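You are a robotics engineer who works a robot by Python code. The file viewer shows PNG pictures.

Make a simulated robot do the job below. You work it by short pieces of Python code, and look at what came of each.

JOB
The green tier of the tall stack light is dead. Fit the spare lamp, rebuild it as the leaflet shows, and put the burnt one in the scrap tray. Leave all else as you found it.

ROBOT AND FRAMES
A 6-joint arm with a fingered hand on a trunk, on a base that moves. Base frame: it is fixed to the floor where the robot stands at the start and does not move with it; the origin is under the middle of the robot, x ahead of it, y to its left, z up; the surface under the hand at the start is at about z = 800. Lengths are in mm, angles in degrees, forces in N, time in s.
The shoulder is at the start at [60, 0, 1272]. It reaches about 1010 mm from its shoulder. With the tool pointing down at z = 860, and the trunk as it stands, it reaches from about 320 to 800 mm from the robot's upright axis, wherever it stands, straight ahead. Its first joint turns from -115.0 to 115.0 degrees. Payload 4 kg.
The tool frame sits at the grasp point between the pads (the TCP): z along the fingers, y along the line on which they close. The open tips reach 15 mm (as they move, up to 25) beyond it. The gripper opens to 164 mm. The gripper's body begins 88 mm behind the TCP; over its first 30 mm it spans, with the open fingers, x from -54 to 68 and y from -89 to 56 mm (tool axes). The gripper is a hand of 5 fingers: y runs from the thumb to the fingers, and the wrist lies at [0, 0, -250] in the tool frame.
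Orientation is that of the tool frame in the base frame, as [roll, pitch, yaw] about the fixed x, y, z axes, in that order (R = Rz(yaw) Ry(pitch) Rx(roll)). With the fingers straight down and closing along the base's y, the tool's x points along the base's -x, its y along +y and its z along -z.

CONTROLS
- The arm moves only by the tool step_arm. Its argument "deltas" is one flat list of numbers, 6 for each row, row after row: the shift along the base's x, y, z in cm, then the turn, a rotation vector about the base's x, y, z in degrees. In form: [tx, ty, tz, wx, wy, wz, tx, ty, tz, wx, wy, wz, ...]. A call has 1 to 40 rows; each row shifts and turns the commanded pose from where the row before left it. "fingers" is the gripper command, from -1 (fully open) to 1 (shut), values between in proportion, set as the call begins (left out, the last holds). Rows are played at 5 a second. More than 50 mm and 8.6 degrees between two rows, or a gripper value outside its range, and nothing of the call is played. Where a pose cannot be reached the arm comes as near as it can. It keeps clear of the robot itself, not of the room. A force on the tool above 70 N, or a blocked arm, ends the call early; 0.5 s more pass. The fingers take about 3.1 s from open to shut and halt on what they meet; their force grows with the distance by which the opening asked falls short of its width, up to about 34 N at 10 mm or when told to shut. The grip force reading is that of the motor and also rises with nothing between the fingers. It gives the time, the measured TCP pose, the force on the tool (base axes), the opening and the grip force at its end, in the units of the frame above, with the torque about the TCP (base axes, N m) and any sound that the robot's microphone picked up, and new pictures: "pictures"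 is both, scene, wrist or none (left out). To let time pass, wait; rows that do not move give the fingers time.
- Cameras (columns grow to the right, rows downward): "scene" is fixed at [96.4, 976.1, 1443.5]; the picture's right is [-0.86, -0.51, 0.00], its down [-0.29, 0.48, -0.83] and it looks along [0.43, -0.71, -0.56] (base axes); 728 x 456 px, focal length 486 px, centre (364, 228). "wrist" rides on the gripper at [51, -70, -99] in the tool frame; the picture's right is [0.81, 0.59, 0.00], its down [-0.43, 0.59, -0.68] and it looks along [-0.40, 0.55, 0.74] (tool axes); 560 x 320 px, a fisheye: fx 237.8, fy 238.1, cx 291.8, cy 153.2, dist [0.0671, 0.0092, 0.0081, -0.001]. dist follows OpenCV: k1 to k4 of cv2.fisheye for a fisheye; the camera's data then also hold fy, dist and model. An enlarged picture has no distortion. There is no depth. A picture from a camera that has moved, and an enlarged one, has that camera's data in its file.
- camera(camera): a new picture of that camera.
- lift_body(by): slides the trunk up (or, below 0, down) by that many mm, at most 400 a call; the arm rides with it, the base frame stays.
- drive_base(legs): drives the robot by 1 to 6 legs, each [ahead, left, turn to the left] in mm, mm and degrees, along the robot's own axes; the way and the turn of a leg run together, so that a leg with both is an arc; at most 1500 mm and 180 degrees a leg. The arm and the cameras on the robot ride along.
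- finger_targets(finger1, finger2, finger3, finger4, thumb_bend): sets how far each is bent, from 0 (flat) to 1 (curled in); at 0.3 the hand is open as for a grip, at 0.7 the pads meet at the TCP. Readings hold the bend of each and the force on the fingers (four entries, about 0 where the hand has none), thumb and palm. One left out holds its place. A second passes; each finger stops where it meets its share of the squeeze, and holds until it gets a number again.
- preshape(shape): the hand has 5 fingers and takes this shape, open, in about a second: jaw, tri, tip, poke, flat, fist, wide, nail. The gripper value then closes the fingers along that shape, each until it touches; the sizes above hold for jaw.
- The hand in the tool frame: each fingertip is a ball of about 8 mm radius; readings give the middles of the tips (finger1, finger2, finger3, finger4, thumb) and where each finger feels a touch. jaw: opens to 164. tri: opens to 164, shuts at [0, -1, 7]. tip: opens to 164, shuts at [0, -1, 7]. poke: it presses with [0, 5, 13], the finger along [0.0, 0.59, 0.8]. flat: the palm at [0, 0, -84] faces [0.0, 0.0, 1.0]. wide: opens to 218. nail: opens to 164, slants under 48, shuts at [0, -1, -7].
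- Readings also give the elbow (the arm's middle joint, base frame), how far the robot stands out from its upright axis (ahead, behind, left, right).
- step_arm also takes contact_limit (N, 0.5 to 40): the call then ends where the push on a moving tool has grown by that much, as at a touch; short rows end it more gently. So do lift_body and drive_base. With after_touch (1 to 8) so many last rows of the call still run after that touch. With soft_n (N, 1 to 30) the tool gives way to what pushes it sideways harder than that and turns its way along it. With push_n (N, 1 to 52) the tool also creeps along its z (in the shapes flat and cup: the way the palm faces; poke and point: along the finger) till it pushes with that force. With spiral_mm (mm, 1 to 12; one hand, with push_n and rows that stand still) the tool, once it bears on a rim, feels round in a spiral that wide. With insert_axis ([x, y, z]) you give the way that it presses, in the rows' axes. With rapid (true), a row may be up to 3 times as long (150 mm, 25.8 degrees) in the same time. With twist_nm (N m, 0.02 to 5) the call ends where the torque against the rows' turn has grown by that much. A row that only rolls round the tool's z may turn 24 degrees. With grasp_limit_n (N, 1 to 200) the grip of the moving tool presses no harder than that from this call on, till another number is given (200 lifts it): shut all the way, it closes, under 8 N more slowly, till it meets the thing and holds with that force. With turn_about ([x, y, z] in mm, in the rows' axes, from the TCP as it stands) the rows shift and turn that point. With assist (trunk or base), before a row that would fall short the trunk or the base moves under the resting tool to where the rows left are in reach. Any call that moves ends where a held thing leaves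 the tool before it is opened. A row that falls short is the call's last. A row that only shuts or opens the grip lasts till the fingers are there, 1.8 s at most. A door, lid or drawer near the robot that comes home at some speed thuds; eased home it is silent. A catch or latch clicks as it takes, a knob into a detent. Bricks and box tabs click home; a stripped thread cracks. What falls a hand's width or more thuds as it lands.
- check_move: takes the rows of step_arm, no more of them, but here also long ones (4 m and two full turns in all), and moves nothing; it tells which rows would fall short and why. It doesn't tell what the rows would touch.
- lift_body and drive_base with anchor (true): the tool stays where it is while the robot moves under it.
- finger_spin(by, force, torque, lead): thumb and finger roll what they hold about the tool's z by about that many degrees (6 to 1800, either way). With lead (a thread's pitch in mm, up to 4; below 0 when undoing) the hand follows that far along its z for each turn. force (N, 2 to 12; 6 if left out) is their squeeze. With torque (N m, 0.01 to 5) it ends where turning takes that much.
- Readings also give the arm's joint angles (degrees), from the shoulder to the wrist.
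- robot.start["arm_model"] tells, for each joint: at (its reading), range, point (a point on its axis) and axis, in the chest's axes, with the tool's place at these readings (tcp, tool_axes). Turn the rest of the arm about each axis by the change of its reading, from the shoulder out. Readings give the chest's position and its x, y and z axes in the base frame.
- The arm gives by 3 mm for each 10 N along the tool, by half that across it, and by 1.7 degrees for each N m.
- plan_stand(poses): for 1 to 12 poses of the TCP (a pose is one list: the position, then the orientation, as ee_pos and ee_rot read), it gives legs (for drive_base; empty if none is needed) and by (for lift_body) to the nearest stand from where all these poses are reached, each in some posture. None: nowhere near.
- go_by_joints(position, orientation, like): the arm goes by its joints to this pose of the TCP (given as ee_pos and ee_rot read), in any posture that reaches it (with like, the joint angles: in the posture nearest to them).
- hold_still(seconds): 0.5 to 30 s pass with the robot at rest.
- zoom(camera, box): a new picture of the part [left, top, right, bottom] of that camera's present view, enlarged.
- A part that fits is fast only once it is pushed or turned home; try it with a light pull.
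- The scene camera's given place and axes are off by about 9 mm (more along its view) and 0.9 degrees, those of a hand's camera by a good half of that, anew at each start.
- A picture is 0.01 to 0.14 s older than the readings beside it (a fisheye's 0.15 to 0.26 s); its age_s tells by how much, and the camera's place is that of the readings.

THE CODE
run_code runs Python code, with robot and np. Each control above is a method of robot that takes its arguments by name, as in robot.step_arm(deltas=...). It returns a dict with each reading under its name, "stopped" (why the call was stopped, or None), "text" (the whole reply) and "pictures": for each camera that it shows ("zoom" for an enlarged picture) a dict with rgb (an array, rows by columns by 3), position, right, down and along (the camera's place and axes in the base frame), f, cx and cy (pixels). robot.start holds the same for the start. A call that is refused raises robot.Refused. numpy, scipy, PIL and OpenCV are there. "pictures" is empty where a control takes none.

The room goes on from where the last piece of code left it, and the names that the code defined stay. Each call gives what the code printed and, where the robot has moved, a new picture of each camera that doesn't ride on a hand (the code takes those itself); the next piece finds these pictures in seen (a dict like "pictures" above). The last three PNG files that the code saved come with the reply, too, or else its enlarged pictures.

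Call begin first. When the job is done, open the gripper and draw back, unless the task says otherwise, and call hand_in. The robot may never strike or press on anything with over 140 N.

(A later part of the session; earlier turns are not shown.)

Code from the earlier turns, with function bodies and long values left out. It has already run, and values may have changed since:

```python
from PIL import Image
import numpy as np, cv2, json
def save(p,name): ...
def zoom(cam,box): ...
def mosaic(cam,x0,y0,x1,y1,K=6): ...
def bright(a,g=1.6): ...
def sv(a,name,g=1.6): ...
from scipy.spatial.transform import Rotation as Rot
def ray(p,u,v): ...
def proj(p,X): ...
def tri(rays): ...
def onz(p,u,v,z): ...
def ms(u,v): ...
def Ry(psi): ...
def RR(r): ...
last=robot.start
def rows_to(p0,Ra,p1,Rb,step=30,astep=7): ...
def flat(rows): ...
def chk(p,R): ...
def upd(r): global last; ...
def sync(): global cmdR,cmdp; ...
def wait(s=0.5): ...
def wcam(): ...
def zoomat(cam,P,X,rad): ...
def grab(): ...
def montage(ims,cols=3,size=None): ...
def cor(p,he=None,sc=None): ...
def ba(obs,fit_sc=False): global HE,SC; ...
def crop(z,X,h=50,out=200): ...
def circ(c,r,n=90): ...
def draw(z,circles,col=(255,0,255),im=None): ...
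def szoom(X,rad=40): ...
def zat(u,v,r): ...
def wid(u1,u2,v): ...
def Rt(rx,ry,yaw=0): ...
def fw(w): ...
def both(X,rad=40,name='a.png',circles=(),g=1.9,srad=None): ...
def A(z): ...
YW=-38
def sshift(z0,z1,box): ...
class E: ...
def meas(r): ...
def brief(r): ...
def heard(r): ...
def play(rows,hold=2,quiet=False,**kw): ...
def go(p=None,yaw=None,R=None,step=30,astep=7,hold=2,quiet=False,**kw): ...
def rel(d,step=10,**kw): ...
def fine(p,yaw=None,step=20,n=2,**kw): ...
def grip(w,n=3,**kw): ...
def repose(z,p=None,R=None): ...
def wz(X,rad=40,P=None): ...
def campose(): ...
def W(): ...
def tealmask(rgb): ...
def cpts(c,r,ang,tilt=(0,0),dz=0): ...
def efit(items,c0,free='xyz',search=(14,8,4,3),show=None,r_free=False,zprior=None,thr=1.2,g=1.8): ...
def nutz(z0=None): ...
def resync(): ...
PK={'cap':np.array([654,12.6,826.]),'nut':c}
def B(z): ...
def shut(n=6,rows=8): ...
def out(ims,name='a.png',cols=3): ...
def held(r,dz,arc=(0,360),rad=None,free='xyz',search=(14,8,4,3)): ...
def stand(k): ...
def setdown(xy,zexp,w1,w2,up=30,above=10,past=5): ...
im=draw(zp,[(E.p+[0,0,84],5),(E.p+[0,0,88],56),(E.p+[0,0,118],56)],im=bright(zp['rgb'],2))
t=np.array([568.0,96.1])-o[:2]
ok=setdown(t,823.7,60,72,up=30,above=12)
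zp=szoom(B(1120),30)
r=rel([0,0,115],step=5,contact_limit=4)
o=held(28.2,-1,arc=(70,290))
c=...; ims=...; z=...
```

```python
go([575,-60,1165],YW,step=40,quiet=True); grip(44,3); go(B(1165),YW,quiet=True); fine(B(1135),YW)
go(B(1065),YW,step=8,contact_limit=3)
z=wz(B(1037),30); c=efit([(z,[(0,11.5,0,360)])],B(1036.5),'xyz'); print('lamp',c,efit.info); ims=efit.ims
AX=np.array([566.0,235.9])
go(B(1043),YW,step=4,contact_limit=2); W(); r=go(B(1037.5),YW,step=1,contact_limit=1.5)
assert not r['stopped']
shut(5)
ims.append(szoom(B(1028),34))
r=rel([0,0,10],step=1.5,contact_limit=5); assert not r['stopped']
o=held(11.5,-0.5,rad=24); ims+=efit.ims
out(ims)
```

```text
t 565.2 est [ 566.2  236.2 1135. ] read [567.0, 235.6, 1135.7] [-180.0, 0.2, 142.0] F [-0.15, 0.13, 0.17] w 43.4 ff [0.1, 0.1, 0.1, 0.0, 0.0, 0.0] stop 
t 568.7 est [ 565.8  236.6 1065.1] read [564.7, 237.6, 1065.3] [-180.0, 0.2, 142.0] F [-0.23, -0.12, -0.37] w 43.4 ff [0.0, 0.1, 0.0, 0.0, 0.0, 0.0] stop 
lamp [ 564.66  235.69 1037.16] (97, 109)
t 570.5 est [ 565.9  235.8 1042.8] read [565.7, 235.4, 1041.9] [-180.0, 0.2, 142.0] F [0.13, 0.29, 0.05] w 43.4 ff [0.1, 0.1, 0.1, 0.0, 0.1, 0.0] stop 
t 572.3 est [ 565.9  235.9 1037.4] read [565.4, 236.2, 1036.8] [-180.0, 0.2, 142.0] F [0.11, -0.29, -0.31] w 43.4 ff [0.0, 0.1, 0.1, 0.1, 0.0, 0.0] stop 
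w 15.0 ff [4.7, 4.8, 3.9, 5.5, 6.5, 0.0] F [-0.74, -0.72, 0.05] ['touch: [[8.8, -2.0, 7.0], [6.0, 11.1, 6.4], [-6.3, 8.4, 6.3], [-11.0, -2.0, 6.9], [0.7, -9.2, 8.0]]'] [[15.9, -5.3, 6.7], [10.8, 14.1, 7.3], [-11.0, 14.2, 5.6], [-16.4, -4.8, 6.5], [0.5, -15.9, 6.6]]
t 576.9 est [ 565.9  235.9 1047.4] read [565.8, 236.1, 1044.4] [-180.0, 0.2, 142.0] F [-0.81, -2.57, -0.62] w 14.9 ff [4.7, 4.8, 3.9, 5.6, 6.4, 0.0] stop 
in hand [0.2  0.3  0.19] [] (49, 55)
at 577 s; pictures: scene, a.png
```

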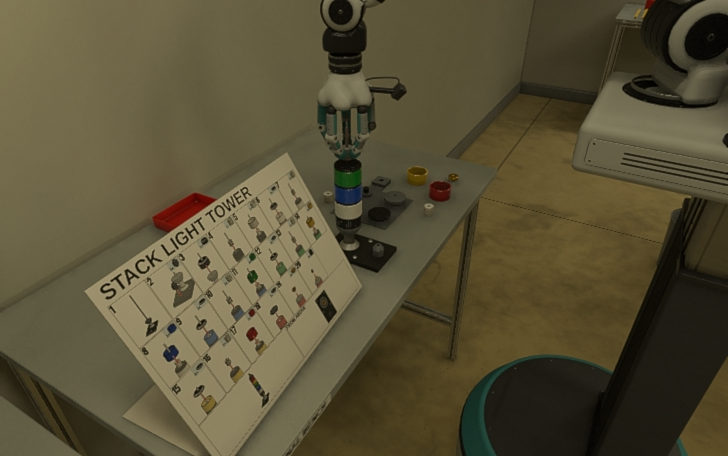

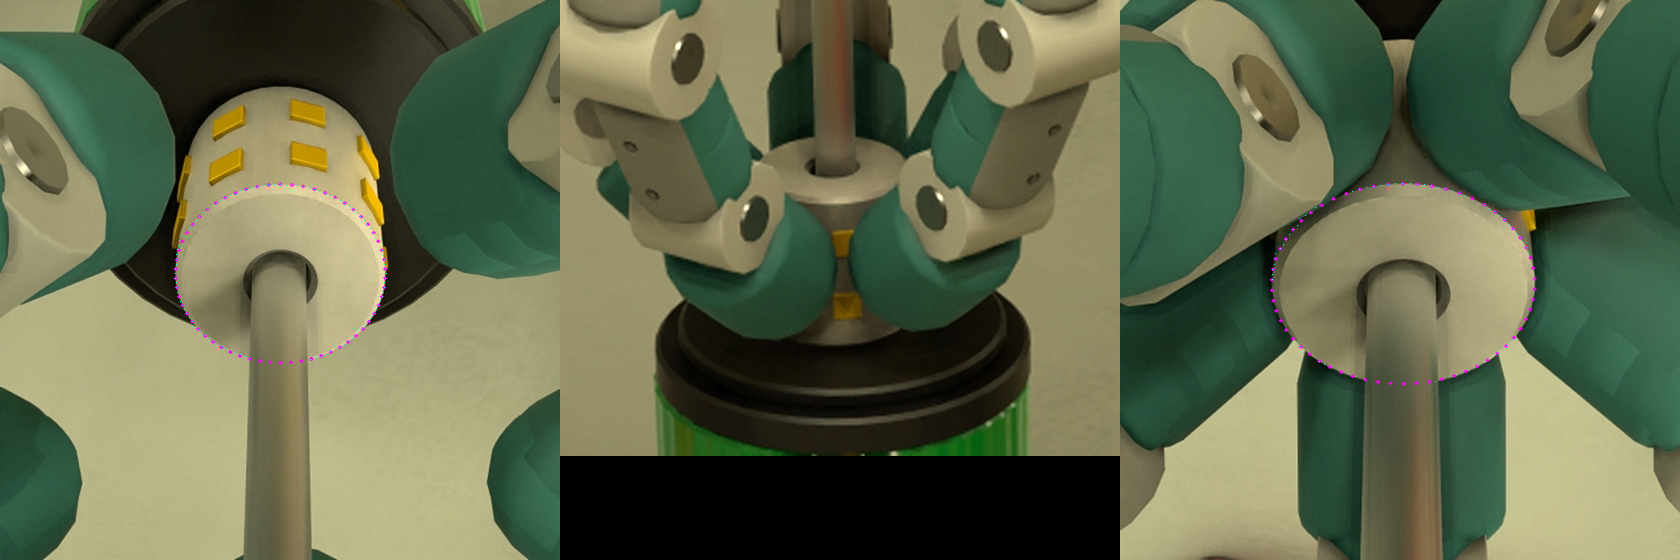

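```python
rel([-0.2,-0.6,2],step=2,contact_limit=5)
r=rel([0,0,50],step=4,contact_limit=5); assert not r['stopped']
r=rel([0,0,60],step=4,contact_limit=5); assert not r['stopped']
o=held(11.5,0,rad=24); ims=efit.ims
go([480,95,1160],YW,quiet=True); go([475,95,880],YW,quiet=True)
if setdown([475,95],823.3,30,44,up=30):
    z=wz([475,95,822],28); c=efit([(z,[(0,11.5,0,360)])],[475,95,823],'xyz'); print('lampY parked',c,efit.info); PK['lampY']=c; ims+=efit.ims
go([490,60,1000],YW,quiet=True)
out(ims,cols=2)
```

```text
t 577.9 est [ 565.8  235.4 1049.2] read [566.3, 235.3, 1048.3] [-180.0, 0.1, 142.0] F [-2.55, -1.1, -0.57] w 14.9 ff [5.3, 5.2, 3.6, 5.3, 6.2, 0.0] stop 
t 581.2 est [ 565.9  235.5 1098.9] read [566.5, 236.4, 1096.8] [-180.0, 0.2, 142.0] F [-1.8, -0.35, -0.36] w 15.1 ff [5.2, 4.9, 5.2, 5.7, 6.5, 0.0] stop 
t 585.1 est [ 565.9  235.5 1158.5] read [566.1, 235.6, 1156.2] [-180.0, 0.2, 142.0] F [0.02, 0.13, -0.22] w 15.1 ff [4.9, 4.9, 5.6, 5.5, 5.9, 0.1] stop 
in hand [ 0.74  0.42 -0.17] [] (49, 53)
t 594.2 est [475.   95.1 824.6] read [474.8, 93.9, 824.6] [180.0, -0.3, 142.1] F [-0.2, 0.9, 0.1] w 14.8 ff [4.7, 5.3, 6.3, 6.0, 5.2, 0.0] stop stopped in row 12: the force on the tool changed by as much 
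touch at 824.6 expected 823.3
lampY parked [475.21  96.03 824.28] (110, 116)
at 601 s; pictures: scene, a.png
```

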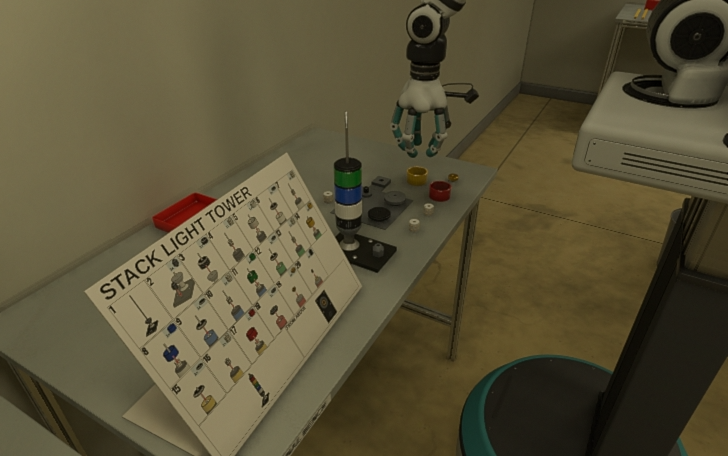

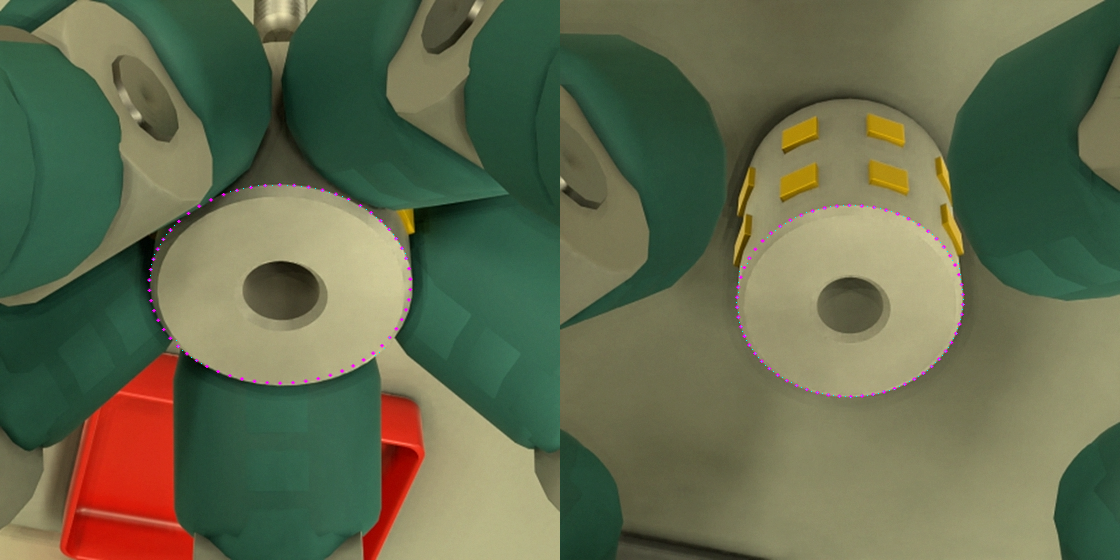

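```python
def ft(**kw):
    r=upd(robot.finger_targets(**{k:float(v) for k,v in kw.items()})); heard(r); return r
ft(finger1=0.2,finger4=0.2,finger2=0.45,finger3=0.45,thumb_bend=0.5); wait(1)
print(last['bend'],last['fingertips'])
for b in [0.6,0.66,0.7,0.74,0.78,0.84]:
    ft(thumb_bend=b); wait(0.6); print(b,last['bend'],last['fingertips'][4])
zs1=szoom(E.p+[0,0,35],70)
ft(thumb_bend=0.5); wait(0.6)
for b in [0.4,0.5,0.55,0.6,0.65]:
    ft(finger2=b,finger3=b); wait(0.6); print(b,last['bend'],last['fingertips'][1:3])
print(last['text'])
out([zs1])
```

```text
[0.47, 0.53, 0.53, 0.47, 0.5] [[50.2, -16.8, 10.8], [24.8, 35.9, 8.0], [-25.4, 34.2, 7.6], [-51.7, -17.0, 11.0], [0.5, -48.9, 7.1]]
0.6 [0.37, 0.47, 0.47, 0.37, 0.6] [-0.1, -29.2, 6.9]
0.66 [0.25, 0.45, 0.45, 0.24, 0.66] [0.4, -17.0, 6.4]
0.7 [0.2, 0.45, 0.45, 0.21, 0.7] [-0.2, -8.0, 6.7]
0.74 [0.2, 0.45, 0.45, 0.21, 0.73] [-0.1, -1.0, 3.0]
0.78 [0.2, 0.45, 0.45, 0.21, 0.77] [-0.5, 3.4, -0.9]
0.84 [0.2, 0.45, 0.45, 0.21, 0.84] [0.2, 11.3, -8.9]
0.4 [0.2, 0.4, 0.4, 0.21, 0.61] [[40.1, 55.6, 7.4], [-40.8, 55.8, 6.7]]
0.5 [0.2, 0.5, 0.49, 0.21, 0.52] [[29.5, 39.8, 6.7], [-28.8, 41.4, 6.2]]
0.55 [0.2, 0.55, 0.55, 0.21, 0.5] [[23.2, 32.1, 5.6], [-23.0, 32.0, 6.1]]
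0.6 [0.2, 0.58, 0.58, 0.21, 0.5] [[19.3, 25.0, 6.2], [-18.9, 27.2, 6.5]]
0.65 [0.2, 0.62, 0.62, 0.21, 0.5] [[15.2, 19.4, 5.7], [-15.0, 20.6, 6.2]]
time: 624.3
ee_pos: [489.8, 59.9, 1000.3]
ee_rot: [-179.9, 0.2, 142.1]
wrist_force: [0.2, 1.3, 0.2]
mean force: [-0.13, 0.08, 0.06]
torque: [0.02, -0.03, 0.0]
gripper_width: 84.4
finger_force: 0.0
shape: fingers
bend: [0.2, 0.62, 0.62, 0.21, 0.5]
finger forces: [0.0, 0.0, 0.1, 0.1, 0.1, 0.0]
fingertips: [[98.3, -32.5, 0.6], [15.2, 19.4, 5.7], [-15.0, 20.6, 6.2], [-97.0, -32.0, 1.7], [0.2, -48.4, 6.8]]
joint angles: [-7.9, 25.3, 0.0, 123.0, -0.3, 31.5, -43.8]
elbow: [244.8, 25.0, 1574.9]
trunk travel left (down, up): [-800.0, 190.0]
robot x, y, heading: [-1.5, -2.5, -0.2]
stands out: [559.0, 308.0, 308.0, 308.0]
chest position: [1.4, 1.9, 1270.9]
chest axes: [[1.0, 0.0, -0.0013], [0.0, 1.0, -0.0011], [0.0013, 0.0011, 1.0]]
at 624 s; pictures: scene, a.png
```

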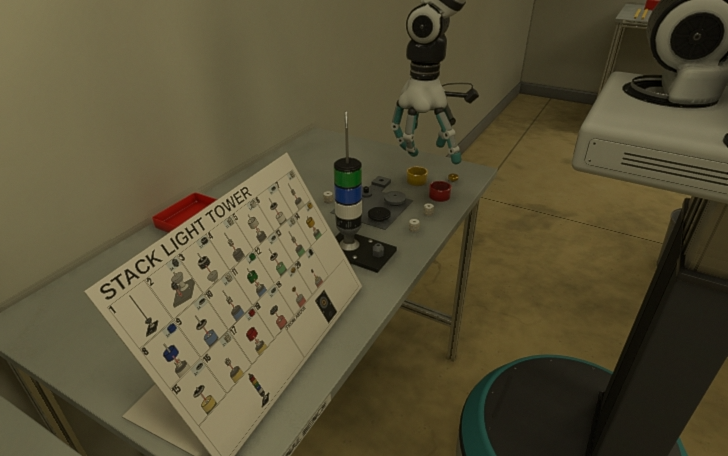

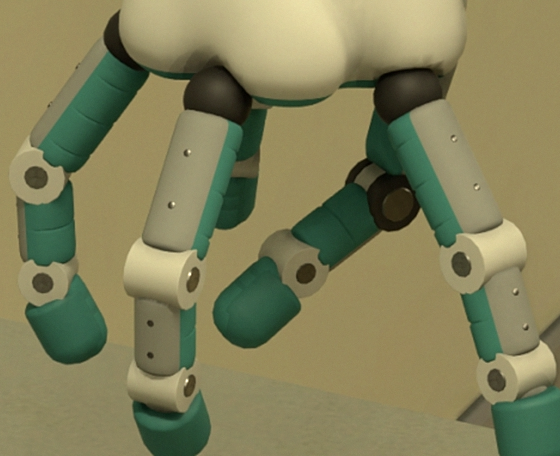

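```python
from scipy.optimize import brentq
bb=[0,0.2,0.3,0.4,0.5,0.6,0.66,0.7,0.735,0.775,0.84]; rr_=[118,103,90.5,69,49,29,17,8,1,-3.4,-11.3]; zz_=[-11,1,7,7,6.7,6.7,6.6,6.6,3,-0.9,-8.9]
AZ={'finger1':-18,'finger2':54,'finger3':126,'finger4':198,'thumb_bend':270}
def tip(f,b):
    r=np.interp(b,bb,rr_); a=np.radians(AZ[f]); return np.array([r*np.cos(a),r*np.sin(a),np.interp(b,bb,zz_)])
def plan(rho,th,y0,v=True):
    t=np.radians(th); u=np.array([0,np.sin(t),-np.cos(t)]); h=np.array([0,np.cos(t),np.sin(t)]); c=np.array([0,y0,6.7]); o={}
    for f in ['finger2','thumb_bend']:
        def d(b): q=tip(f,b)-c; return np.hypot(q[0],q@h)-rho
        bs=np.arange(0.1,0.84,0.002); ds=np.array([d(b) for b in bs]); i=np.argmax(ds<0)
        if not (ds<0).any(): o[f]=None; continue
        b=bs[i]; q=tip(f,b)-c; o[f]=(round(b,3),round(q@u,1),round(np.degrees(np.arctan2(q[0],q@h))))
    if v: print('rho',rho,'th',th,'y0',y0,o,'rod radial at palm',round(y0+(6.7+86)*np.tan(t),1))
    return o
for th,y0 in [(21,27),(19,30),(18,33),(17,36),(16,38),(17,40)]: plan(33.3,th,y0)
for th,y0 in [(29,11),(28,14),(27,16),(26,18),(26,20)]: plan(17,th,y0)
def Rtilt(th,yaw=None):
    # hand leans to the thumb side, so that world-up is (0,sin,-cos) in the tool frame
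    R=Ry(YW if yaw is None else yaw)@Rot.from_euler('x',-th,degrees=True).as_matrix(); return R
print(Rtilt(20).T@[0,0,1])
def tcp_for(X,th,y0,yaw=None): return np.array(X,float)-Rtilt(th,yaw)@np.array([0,y0,6.7])
for X,th,y0 in [(B(997),18,33),(B(1170),18,33),(B(992),27,16),([690,-160,825],18,33),([723,88,817],27,16),([740,-10,817],27,16)]:
    p=tcp_for(X,th,y0); rows=rows_to(E.p,E.R,p,Rtilt(th),1000,60); print(p,robot.check_move(deltas=flat(rows))['text'][:200])
```

```text
rho 33.3 th 21 y0 27 {'finger2': (np.float64(0.488), np.float64(5.2), 66), 'thumb_bend': (np.float64(0.698), np.float64(-12.6), -180)} rod radial at palm 62.6
rho 33.3 th 19 y0 30 {'finger2': (np.float64(0.482), np.float64(4.0), 69), 'thumb_bend': (np.float64(0.718), np.float64(-9.4), -180)} rod radial at palm 61.9
rho 33.3 th 18 y0 33 {'finger2': (np.float64(0.476), np.float64(3.2), 72), 'thumb_bend': (np.float64(0.738), np.float64(-6.6), -180)} rod radial at palm 63.1
rho 33.3 th 17 y0 36 {'finger2': (np.float64(0.472), np.float64(2.3), 76), 'thumb_bend': (np.float64(0.778), np.float64(-1.8), 180)} rod radial at palm 64.3
rho 33.3 th 16 y0 38 {'finger2': (np.float64(0.468), np.float64(1.8), 79), 'thumb_bend': (np.float64(0.8), np.float64(1.6), 180)} rod radial at palm 64.6
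rho 33.3 th 17 y0 40 {'finger2': (np.float64(0.466), np.float64(1.4), 81), 'thumb_bend': (np.float64(0.824), np.float64(4.1), 180)} rod radial at palm 68.3
rho 17 th 29 y0 11 {'finger2': (np.float64(0.62), np.float64(4.5), 61), 'thumb_bend': (np.float64(0.7), np.float64(-9.1), -180)} rod radial at palm 62.4
rho 17 th 28 y0 14 {'finger2': (np.float64(0.612), np.float64(3.5), 67), 'thumb_bend': (np.float64(0.72), np.float64(-6.5), -180)} rod radial at palm 63.3
rho 17 th 27 y0 16 {'finger2': (np.float64(0.61), np.float64(2.7), 72), 'thumb_bend': (np.float64(0.734), np.float64(-4.6), -180)} rod radial at palm 63.2
rho 17 th 26 y0 18 {'finger2': (np.float64(0.606), np.float64(2.0), 76), 'thumb_bend': (np.float64(0.766), np.float64(-0.8), 180)} rod radial at palm 63.2
rho 17 th 26 y0 20 {'finger2': (np.float64(0.604), np.float64(1.2), 81), 'thumb_bend': (np.float64(0.798), np.float64(3.3), 180)} rod radial at palm 65.2
[ 0.    0.34 -0.94]
[545.4  209.54 993.17] every row is in reach
fingertips at the last pose, as now bent (base frame): [[449.0, 246.0, 983.0], [546.0, 235.0, 994.0], [570.0, 217.0, 994.0], [602.0, 126.0, 982.0], [517.0, 175.0, 971.0]]
[ 545.4   209.54 1166.17] every row is in reach
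fingertips at the last pose, as now bent (base frame): [[449.0, 246.0, 1156.0], [546.0, 235.0, 1167.0], [570.0, 217.0, 1167.0], [602.0, 126.0, 1155.0], [517.0, 175.0, 1144.0]]
[555.35 222.27 990.71] every row is in reach
fingertips at the last pose, as now bent (base frame): [[460.0, 261.0, 976.0], [556.0, 248.0, 994.0], [580.0, 230.0, 995.0], [614.0, 140.0, 975.0], [530.0, 191.0, 962.0]]
[ 669.4  -186.36  821.17] every row is in reach
fingertips at the last pose, as now bent (base frame): [[573.0, -150.0, 811.0], [670.0, -161.0, 822.0], [694.0, -178.0, 822.0], [726.0, -270.0, 810.0], [641.0, -221.0, 799.0]]
[712.35  74.37 815.71] every row is in reach
fingertips at the last pose, as now bent (base frame): [[617.0, 113.0, 801.0], [713.0, 100.0, 819.0], [737.0, 82.0, 820.0], [771.0, -7.0, 800.0], [687.0, 43.0, 787.0]]
[729.35 -23.63 815.71] every row is in reach
fingertips at the last pose, as now bent (base frame): [[634.0, 15.0, 801.0], [730.0, 2.0, 819.0], [754.0, -16.0, 820.0], [788.0, -105.0, 800.0], [704.0, -55.0, 787.0]]
at 624 s; pictures: scene
```

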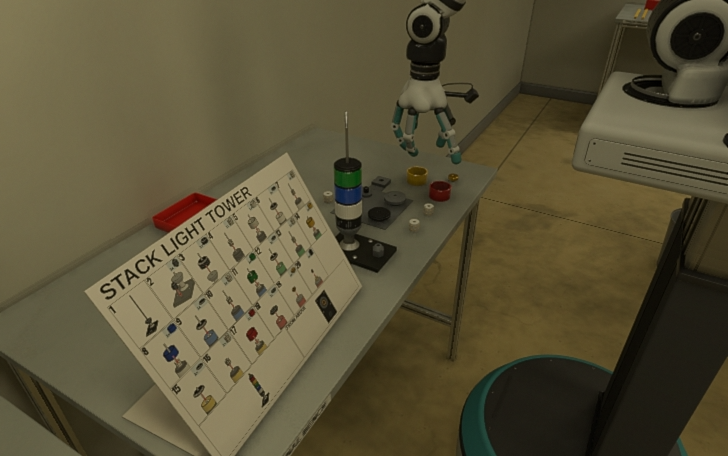

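```python
ORD=['finger1','finger2','finger3','finger4','thumb_bend']
def setf(tol=0.008,n=14,**kw):
    ft(**kw)
    for i in range(n):
        if all(abs(last['bend'][ORD.index(k)]-v)<=tol+0.005 for k,v in kw.items()): break
        wait(0.7)
    print('bend',last['bend'],last['fingertips'],last['finger forces'])
setf(finger1=0,finger4=0,finger2=0.42,finger3=0.42,thumb_bend=0.68)
TH,Y0=18,33
def T(X): return tcp_for(X,TH,Y0)
go([500,80,1160],YW,quiet=True)
go(T(B(1160)),R=Rtilt(TH),astep=4); go(T(B(1140)),R=Rtilt(TH),hold=3); W()
r=go(T(B(1060)),R=Rtilt(TH),step=6,contact_limit=2); assert not r['stopped']
z=wz(B(1010),42); c=efit([(z,[(0,28,0,360)])],B(1009.7),'xyz'); print('div12',c,efit.info); ims=efit.ims
ims+=[szoom(B(1100),70),W()]
out(ims)
```

```text
bend [0.0, 0.42, 0.42, 0.09, 0.68] [[111.9, -36.4, -11.2], [37.6, 53.2, 7.1], [-38.3, 53.6, 7.1], [-109.8, -36.6, -10.5], [0.2, -13.1, 7.1]] [0.0, 0.0, 0.1, 0.0, 0.0, 0.0]
t 638.6 est [ 545.4  209.1 1156. ] read [545.5, 208.2, 1155.6] [162.2, 0.0, 141.7] F [-0.07, 0.55, -0.43] w 101.0 ff [0.0, 0.1, 0.1, 0.0, 0.0, 0.0] stop 
t 639.8 est [ 545.2  209.3 1136.1] read [544.7, 208.5, 1135.9] [162.2, 0.0, 141.7] F [0.09, 0.05, -0.38] w 101.0 ff [0.1, 0.1, 0.1, 0.1, 0.1, 0.0] stop 
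t 643.6 est [ 545.3  209.7 1056.3] read [544.8, 210.3, 1056.9] [162.2, 0.0, 141.7] F [0.19, -0.15, -0.47] w 101.0 ff [0.1, 0.1, 0.0, 0.0, 0.1, 0.1] stop 
div12 [ 565.17  235.21 1009.69] (72, 83)
at 644 s; pictures: scene, a.png
```

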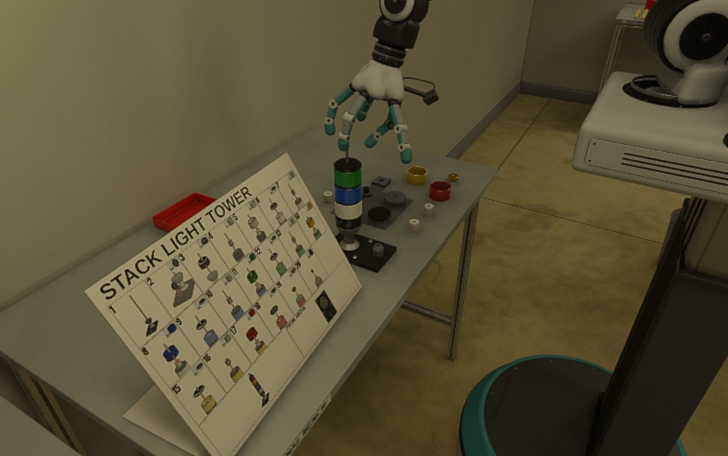

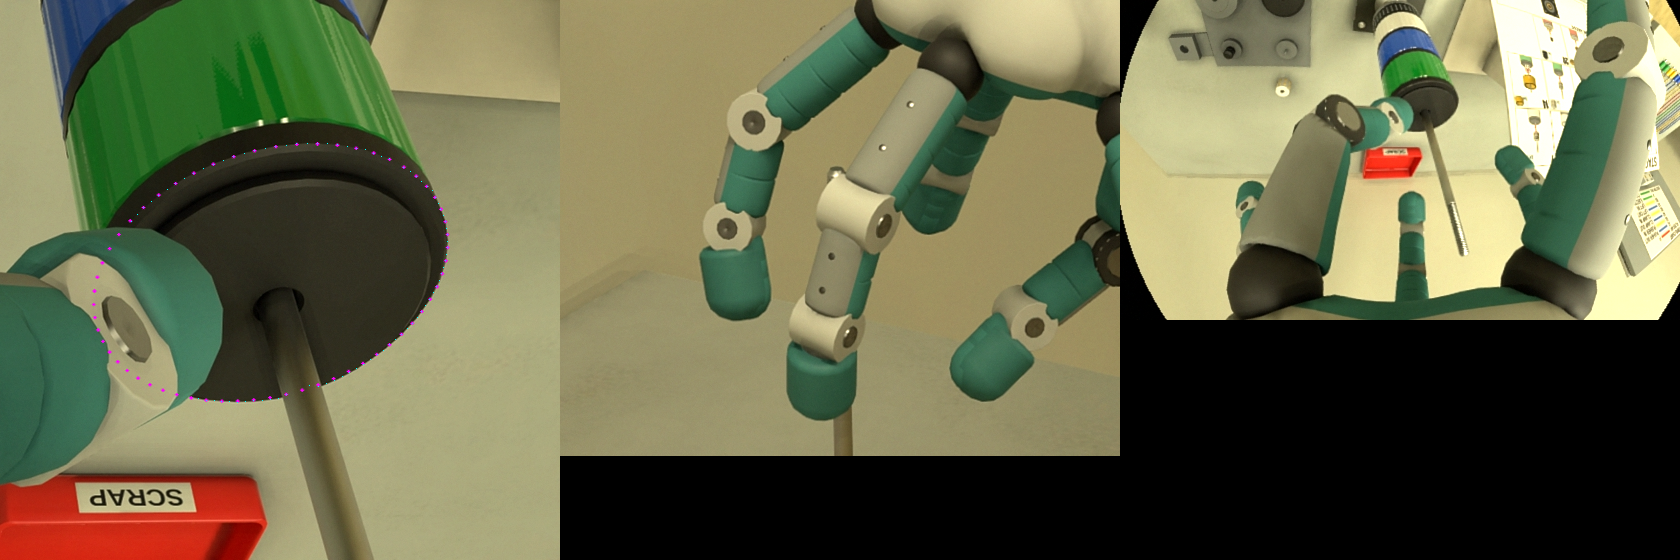

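```python
AX=np.array([565.7,235.6])
r=go(T(B(995)),R=Rtilt(TH),step=3,contact_limit=2)
W(); brief(last)
out([szoom(B(1100),45),szoom(B(995),45),wz(B(1000),50)])
```

```text
t 648.6 est [545.4 209.2 990.9] read [546.7, 209.0, 989.2] [162.2, 0.0, 141.7] F [0.29, 0.29, 0.11] w 101.0 ff [0.0, 0.0, 0.0, 0.0, 0.0, 0.1] stop 
t 648.6 est [545.3 208.9 990.7] read [546.7, 209.0, 989.2] [162.2, 0.0, 141.7] F [0.29, 0.29, 0.11] w 101.0 ff [0.0, 0.0, 0.0, 0.0, 0.0, 0.1] stop
at 649 s; pictures: scene, a.png
```

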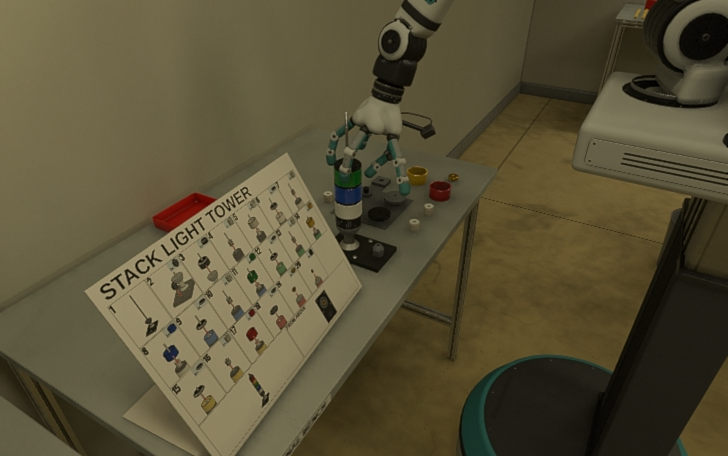

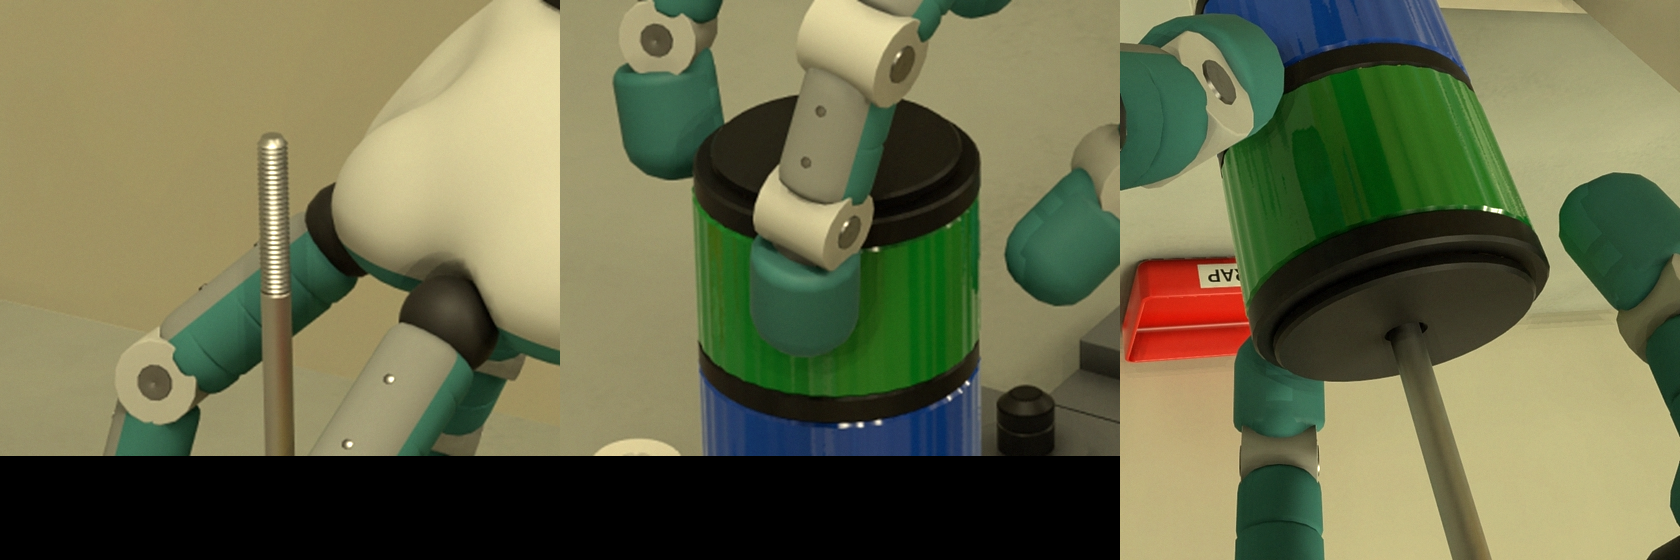

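```python
def fstat():
    print('bend',last['bend'],'ff',last['finger forces'],'F',last.get('mean force',last['wrist_force']),'T',last['torque'],[l for l in last['text'].split('\n') if l.startswith('touch')],[last['fingertips'][i] for i in(1,2,4)])
ft(finger2=0.53,finger3=0.53,thumb_bend=0.81); fstat()
for i in range(4): wait(1); fstat()
out([szoom(B(995),45),wz(B(1000),50)])
```

```text
bend [0.0, 0.47, 0.47, 0.09, 0.67] ff [0.1, 1.3, 1.5, 0.1, 1.9, 0.0] F [-0.12, 0.01, -0.04] T [0.01, 0.0, 0.02] ['touch: [-, [25.9, 42.9, 6.5], [-25.8, 42.0, 5.9], -, [1.3, 6.6, 2.4]]'] [[32.8, 45.3, 7.6], [-33.6, 44.3, 7.2], [0.6, 0.2, -0.1]]
bend [0.0, 0.47, 0.47, 0.09, 0.74] ff [0.0, 1.6, 1.9, 0.0, 2.6, 0.1] F [-0.26, -0.28, 0.29] T [0.01, 0.01, -0.03] ['touch: [-, [27.2, 43.6, 6.3], [-25.6, 41.7, 6.9], -, [1.1, 6.4, 3.3]]'] [[32.8, 45.3, 7.6], [-31.7, 44.4, 7.3], [0.0, -0.2, 0.8]]
bend [0.0, 0.47, 0.47, 0.09, 0.74] ff [0.1, 1.6, 1.9, 0.0, 2.7, 0.1] F [0.04, -0.18, 0.16] T [-0.04, -0.01, -0.02] ['touch: [-, [27.3, 43.4, 6.3], [-25.3, 43.1, 6.7], -, [0.6, 6.2, 3.4]]'] [[32.8, 45.3, 7.6], [-31.7, 44.4, 7.3], [0.0, -0.2, 0.8]]
bend [0.0, 0.47, 0.47, 0.09, 0.74] ff [0.0, 1.7, 1.9, 0.1, 2.5, 0.0] F [0.12, 0.1, 0.54] T [-0.02, -0.06, 0.0] ['touch: [-, [26.5, 42.7, 6.3], [-26.5, 41.5, 7.4], -, [0.6, 6.0, 3.1]]'] [[32.8, 45.3, 7.6], [-31.7, 44.4, 7.3], [0.0, -0.2, 0.8]]
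bend [0.0, 0.47, 0.47, 0.09, 0.74] ff [0.0, 1.6, 1.8, 0.0, 2.6, 0.0] F [-0.08, -0.14, 0.07] T [0.03, -0.04, 0.03] ['touch: [-, [26.6, 42.4, 5.9], [-25.2, 42.4, 6.7], -, [1.6, 5.9, 2.3]]'] [[32.8, 45.3, 7.6], [-31.7, 44.4, 7.3], [0.0, -0.2, 0.8]]
at 654 s; pictures: scene, a.png
```

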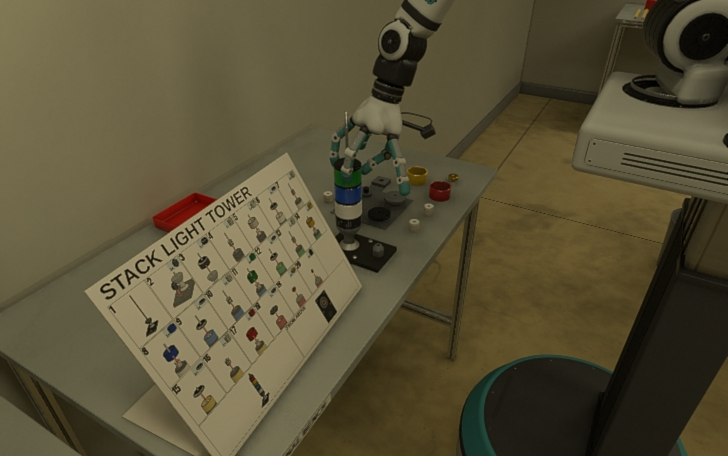

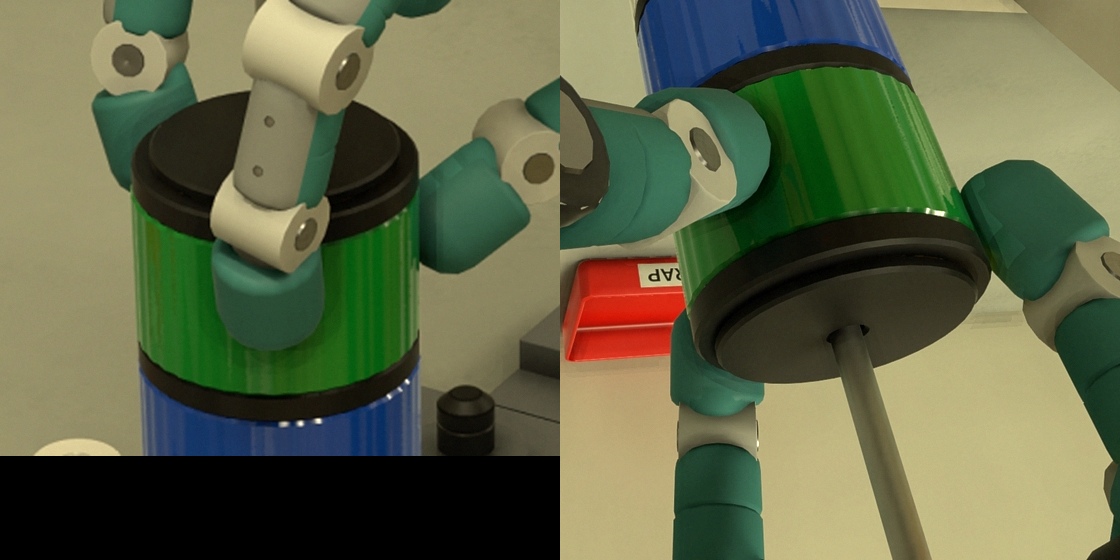

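```python
upd(robot.step_arm(deltas=[0]*6,grasp_limit_n=9)); print(last['shape'])
ft(finger2=0.53,finger3=0.53,thumb_bend=0.81); wait(0.7); fstat()
r=rel([0,0,10],step=1.5,contact_limit=4); fstat(); wait(3); fstat()
z=wz(B(1012),48); c=efit([(z,[(0,28,0,360)])],B(1019.7),'xyzab'); print('div12',c,efit.info)
out([szoom(B(995),45)]+efit.ims)
```

```text
fingers
bend [0.0, 0.47, 0.47, 0.09, 0.76] ff [0.0, 2.8, 3.1, 0.1, 5.6, 0.0] F [-0.49, -1.23, -0.12] T [0.02, -0.01, 0.0] ['touch: [-, [27.4, 43.1, 5.7], [-25.7, 43.1, 7.4], -, [0.3, 7.5, 1.4]]'] [[32.8, 45.3, 7.6], [-31.7, 44.4, 7.3], [-0.1, 2.2, 0.1]]
t 657.7 est [ 545.2  208.9 1000.7] read [544.6, 208.4, 1000.3] [162.2, 0.0, 141.7] F [-1.41, -1.58, -0.89] w 104.0 ff [0.1, 2.6, 1.6, 0.0, 5.0, 0.0] stop 
bend [0.0, 0.47, 0.48, 0.09, 0.77] ff [0.1, 2.6, 1.6, 0.0, 5.0, 0.0] F [-1.41, -1.58, -0.89] T [0.02, 0.01, 0.03] ['touch: [-, [26.9, 41.6, 6.3], [-27.3, 41.8, 6.6], -, [0.1, 8.2, 1.0]]'] [[33.5, 44.0, 6.6], [-31.4, 41.8, 7.2], [-0.6, 2.2, 0.3]]
bend [0.0, 0.47, 0.48, 0.09, 0.77] ff [0.0, 2.6, 1.6, 0.0, 4.8, 0.1] F [-1.72, -2.03, -0.95] T [-0.02, -0.01, 0.0] ['touch: [-, [26.7, 42.4, 5.1], [-26.5, 42.1, 6.4], -, [0.3, 7.7, 0.7]]'] [[33.5, 44.0, 6.6], [-31.4, 41.8, 7.2], [-0.6, 2.2, 0.3]]
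div12 [ 566.24  236.02 1021.23    0.17   -0.62    0.  ] (60, 67)
at 661 s; pictures: scene, a.png
```

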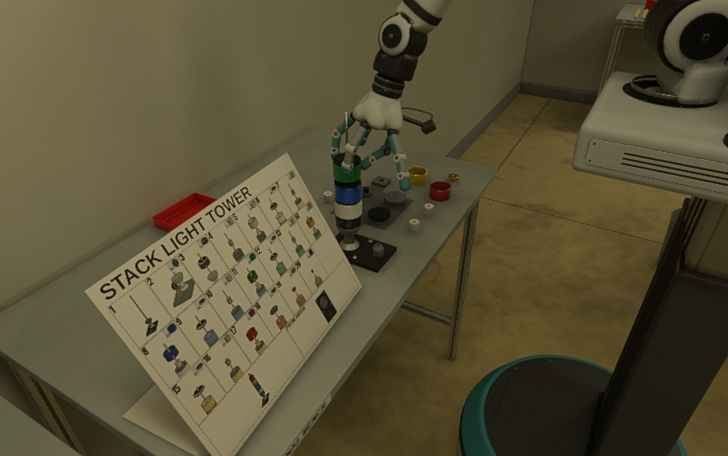

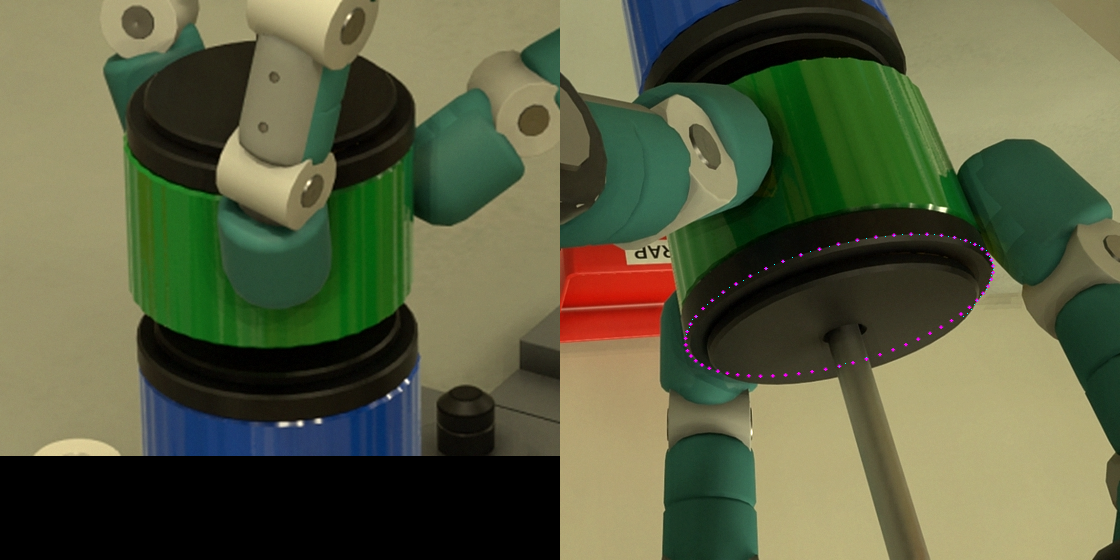

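```python
ft(thumb_bend=0.755); wait(0.5); fstat()
ft(finger2=0.53,finger3=0.53); wait(0.7); fstat()
wait(2); fstat()
z=wz(B(1012),48); c=efit([(z,[(0,28,0,360)])],B(1020.7),'xyzab'); print('div12',c,efit.info)
out([szoom(B(995),45)]+efit.ims)
```

```text
bend [0.0, 0.47, 0.48, 0.09, 0.74] ff [0.0, 0.5, 0.7, 0.0, 0.0, 0.1] F [-0.12, -0.07, -0.22] T [0.01, -0.01, 0.0] ['touch: [-, [27.5, 42.2, 6.5], [-26.3, 41.6, 7.1], -, -]'] [[33.5, 44.0, 6.6], [-31.4, 41.8, 7.2], [0.8, 0.3, 2.7]]
bend [0.0, 0.48, 0.49, 0.09, 0.73] ff [0.0, 2.9, 2.3, 0.0, 1.6, 0.0] F [0.45, 0.64, -0.09] T [-0.01, 0.04, 0.01] ['touch: [-, [27.0, 41.2, 6.3], [-27.3, 40.4, 6.8], -, [0.6, 7.1, 3.7]]'] [[32.3, 42.8, 6.3], [-30.9, 41.2, 7.2], [0.8, 0.3, 2.7]]
bend [0.0, 0.48, 0.49, 0.09, 0.73] ff [0.0, 2.8, 2.3, 0.1, 1.4, 0.0] F [0.28, 0.72, -0.34] T [-0.04, 0.0, 0.01] ['touch: [-, [27.5, 41.6, 5.8], [-26.3, 41.3, 6.8], -, [0.4, 7.2, 4.4]]'] [[32.3, 42.8, 6.3], [-30.9, 41.2, 7.2], [0.8, 0.3, 2.7]]
div12 [ 571.61  240.23 1018.28    4.35   -7.19    0.  ] (75, 105)
at 666 s; pictures: scene, a.png
```

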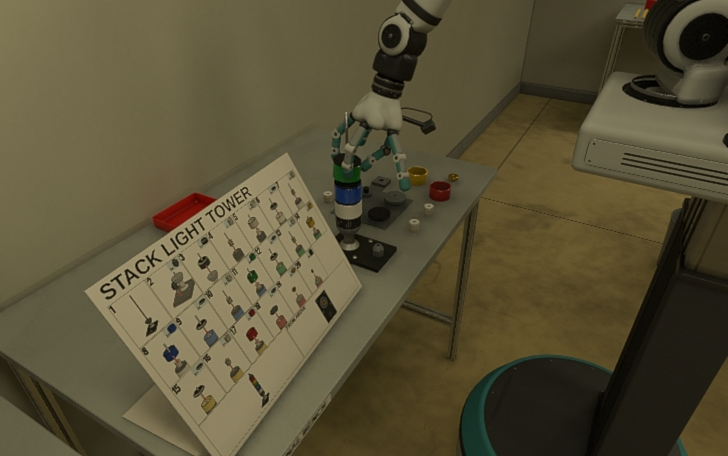

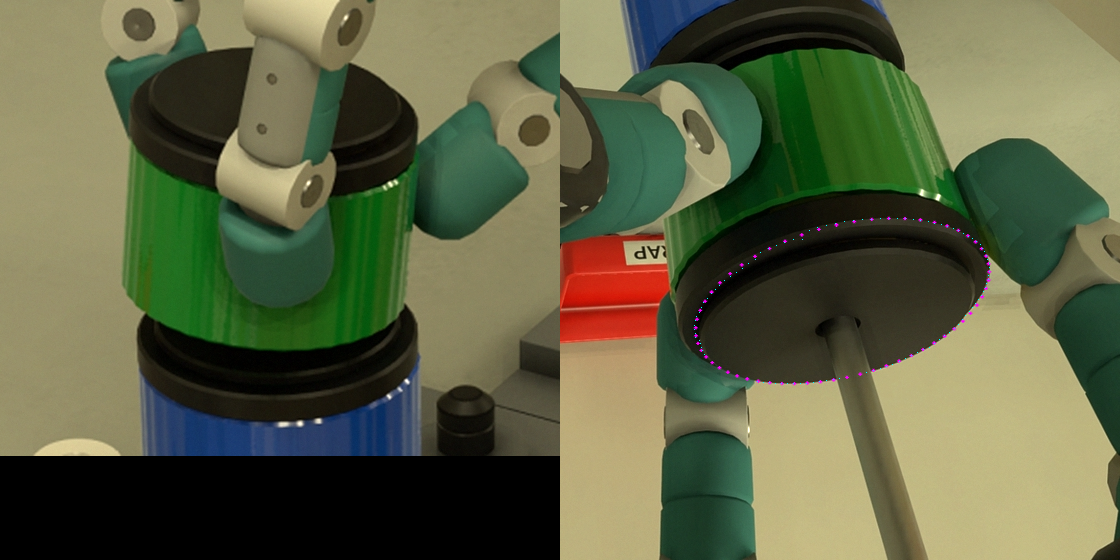

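```python
def divfit(zc,c0=None,show=True):
    z=wz(B(zc-8) if c0 is None else np.array(c0)-[0,0,8],48)
    c=efit([(z,[(0,28,-115,115),(3.9,24.3,125,235)])],B(zc) if c0 is None else c0,'xyzab'); print('div',c,efit.info); return c
ft(thumb_bend=0.772); wait(1); fstat()
c=divfit(1020.7)
out([szoom(B(995),45)]+efit.ims)
```

```text
bend [0.0, 0.48, 0.49, 0.09, 0.75] ff [0.0, 2.8, 2.5, 0.0, 2.3, 0.1] F [-0.01, 0.06, -0.47] T [0.0, 0.02, 0.0] ['touch: [-, [26.6, 40.5, 6.2], [-26.7, 41.0, 6.5], -, [1.3, 6.9, 1.8]]'] [[33.5, 43.1, 6.0], [-30.9, 41.2, 7.2], [0.5, 0.9, 0.6]]
div [ 571.36  240.47 1017.93    1.4    -2.74    0.  ] (77, 107)
at 668 s; pictures: scene, a.png
```

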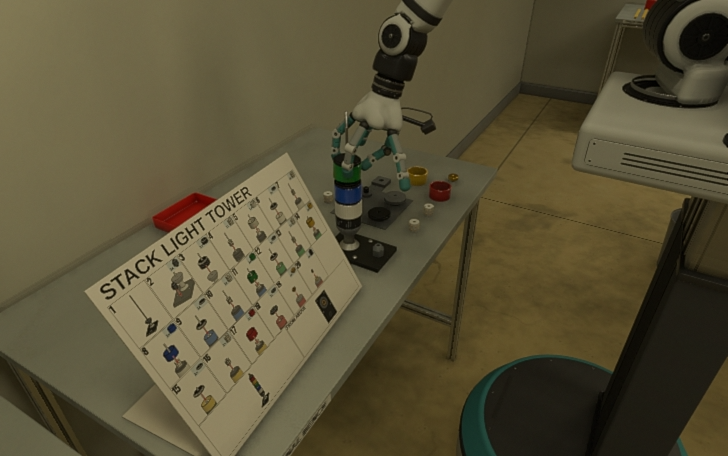

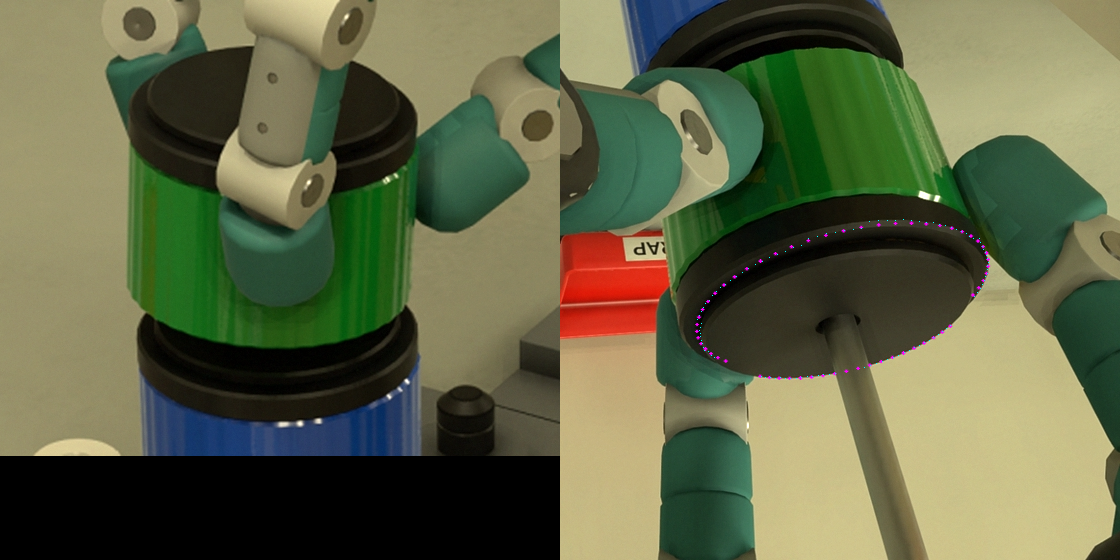

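```python
r=rel([0,0,35],step=3,contact_limit=3); fstat(); ims=[szoom(B(1010),50)]
if not r['stopped']:
    r=rel([0,0,50],step=4,contact_limit=3); fstat(); ims.append(szoom(B(1085),45))
if not r['stopped']:
    r=rel([0,0,72],step=4,contact_limit=3); fstat(); ims.append(szoom(B(1150),45))
ims.append(szoom(B(985),30))
out(ims,cols=2)
```

```text
t 670.6 est [ 545.4  208.8 1035.6] read [544.9, 210.0, 1035.4] [162.3, 0.0, 141.7] F [-0.25, 0.05, -0.19] w 103.5 ff [0.0, 2.9, 2.4, 0.0, 2.3, 0.0] stop 
bend [0.0, 0.48, 0.49, 0.09, 0.75] ff [0.0, 2.9, 2.4, 0.0, 2.3, 0.0] F [-0.25, 0.05, -0.19] T [-0.03, 0.01, 0.02] ['touch: [-, [27.3, 41.0, 6.0], [-27.8, 40.4, 6.7], -, [0.7, 5.8, 2.6]]'] [[33.5, 43.1, 6.0], [-30.9, 41.2, 7.2], [0.5, 0.9, 0.6]]
t 674.1 est [ 545.4  208.8 1085.5] read [545.7, 209.4, 1084.7] [162.2, 0.0, 141.7] F [0.15, -0.2, -0.37] w 103.5 ff [0.0, 2.9, 2.5, 0.1, 2.0, 0.0] stop 
bend [0.0, 0.48, 0.49, 0.09, 0.75] ff [0.0, 2.9, 2.5, 0.1, 2.0, 0.0] F [0.15, -0.2, -0.37] T [-0.05, 0.05, 0.05] ['touch: [-, [26.1, 40.6, 6.2], [-27.0, 40.5, 6.2], -, [0.9, 6.8, 1.8]]'] [[33.5, 43.1, 6.0], [-30.9, 41.2, 7.2], [0.5, 0.9, 0.6]]
t 678.3 est [ 545.4  209.  1157.1] read [545.3, 210.3, 1154.8] [162.2, 0.0, 141.7] F [0.14, 0.11, -0.57] w 103.5 ff [0.0, 2.8, 2.5, 0.0, 2.0, 0.0] stop 
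bend [0.0, 0.48, 0.49, 0.09, 0.75] ff [0.0, 2.8, 2.5, 0.0, 2.0, 0.0] F [0.14, 0.11, -0.57] T [-0.01, 0.0, 0.02] ['touch: [-, [27.0, 40.8, 6.5], [-27.3, 40.8, 7.3], -, [1.0, 6.2, 2.0]]'] [[33.5, 43.1, 6.0], [-30.9, 41.2, 7.2], [0.5, 0.9, 0.6]]
at 678 s; pictures: scene, a.png
```

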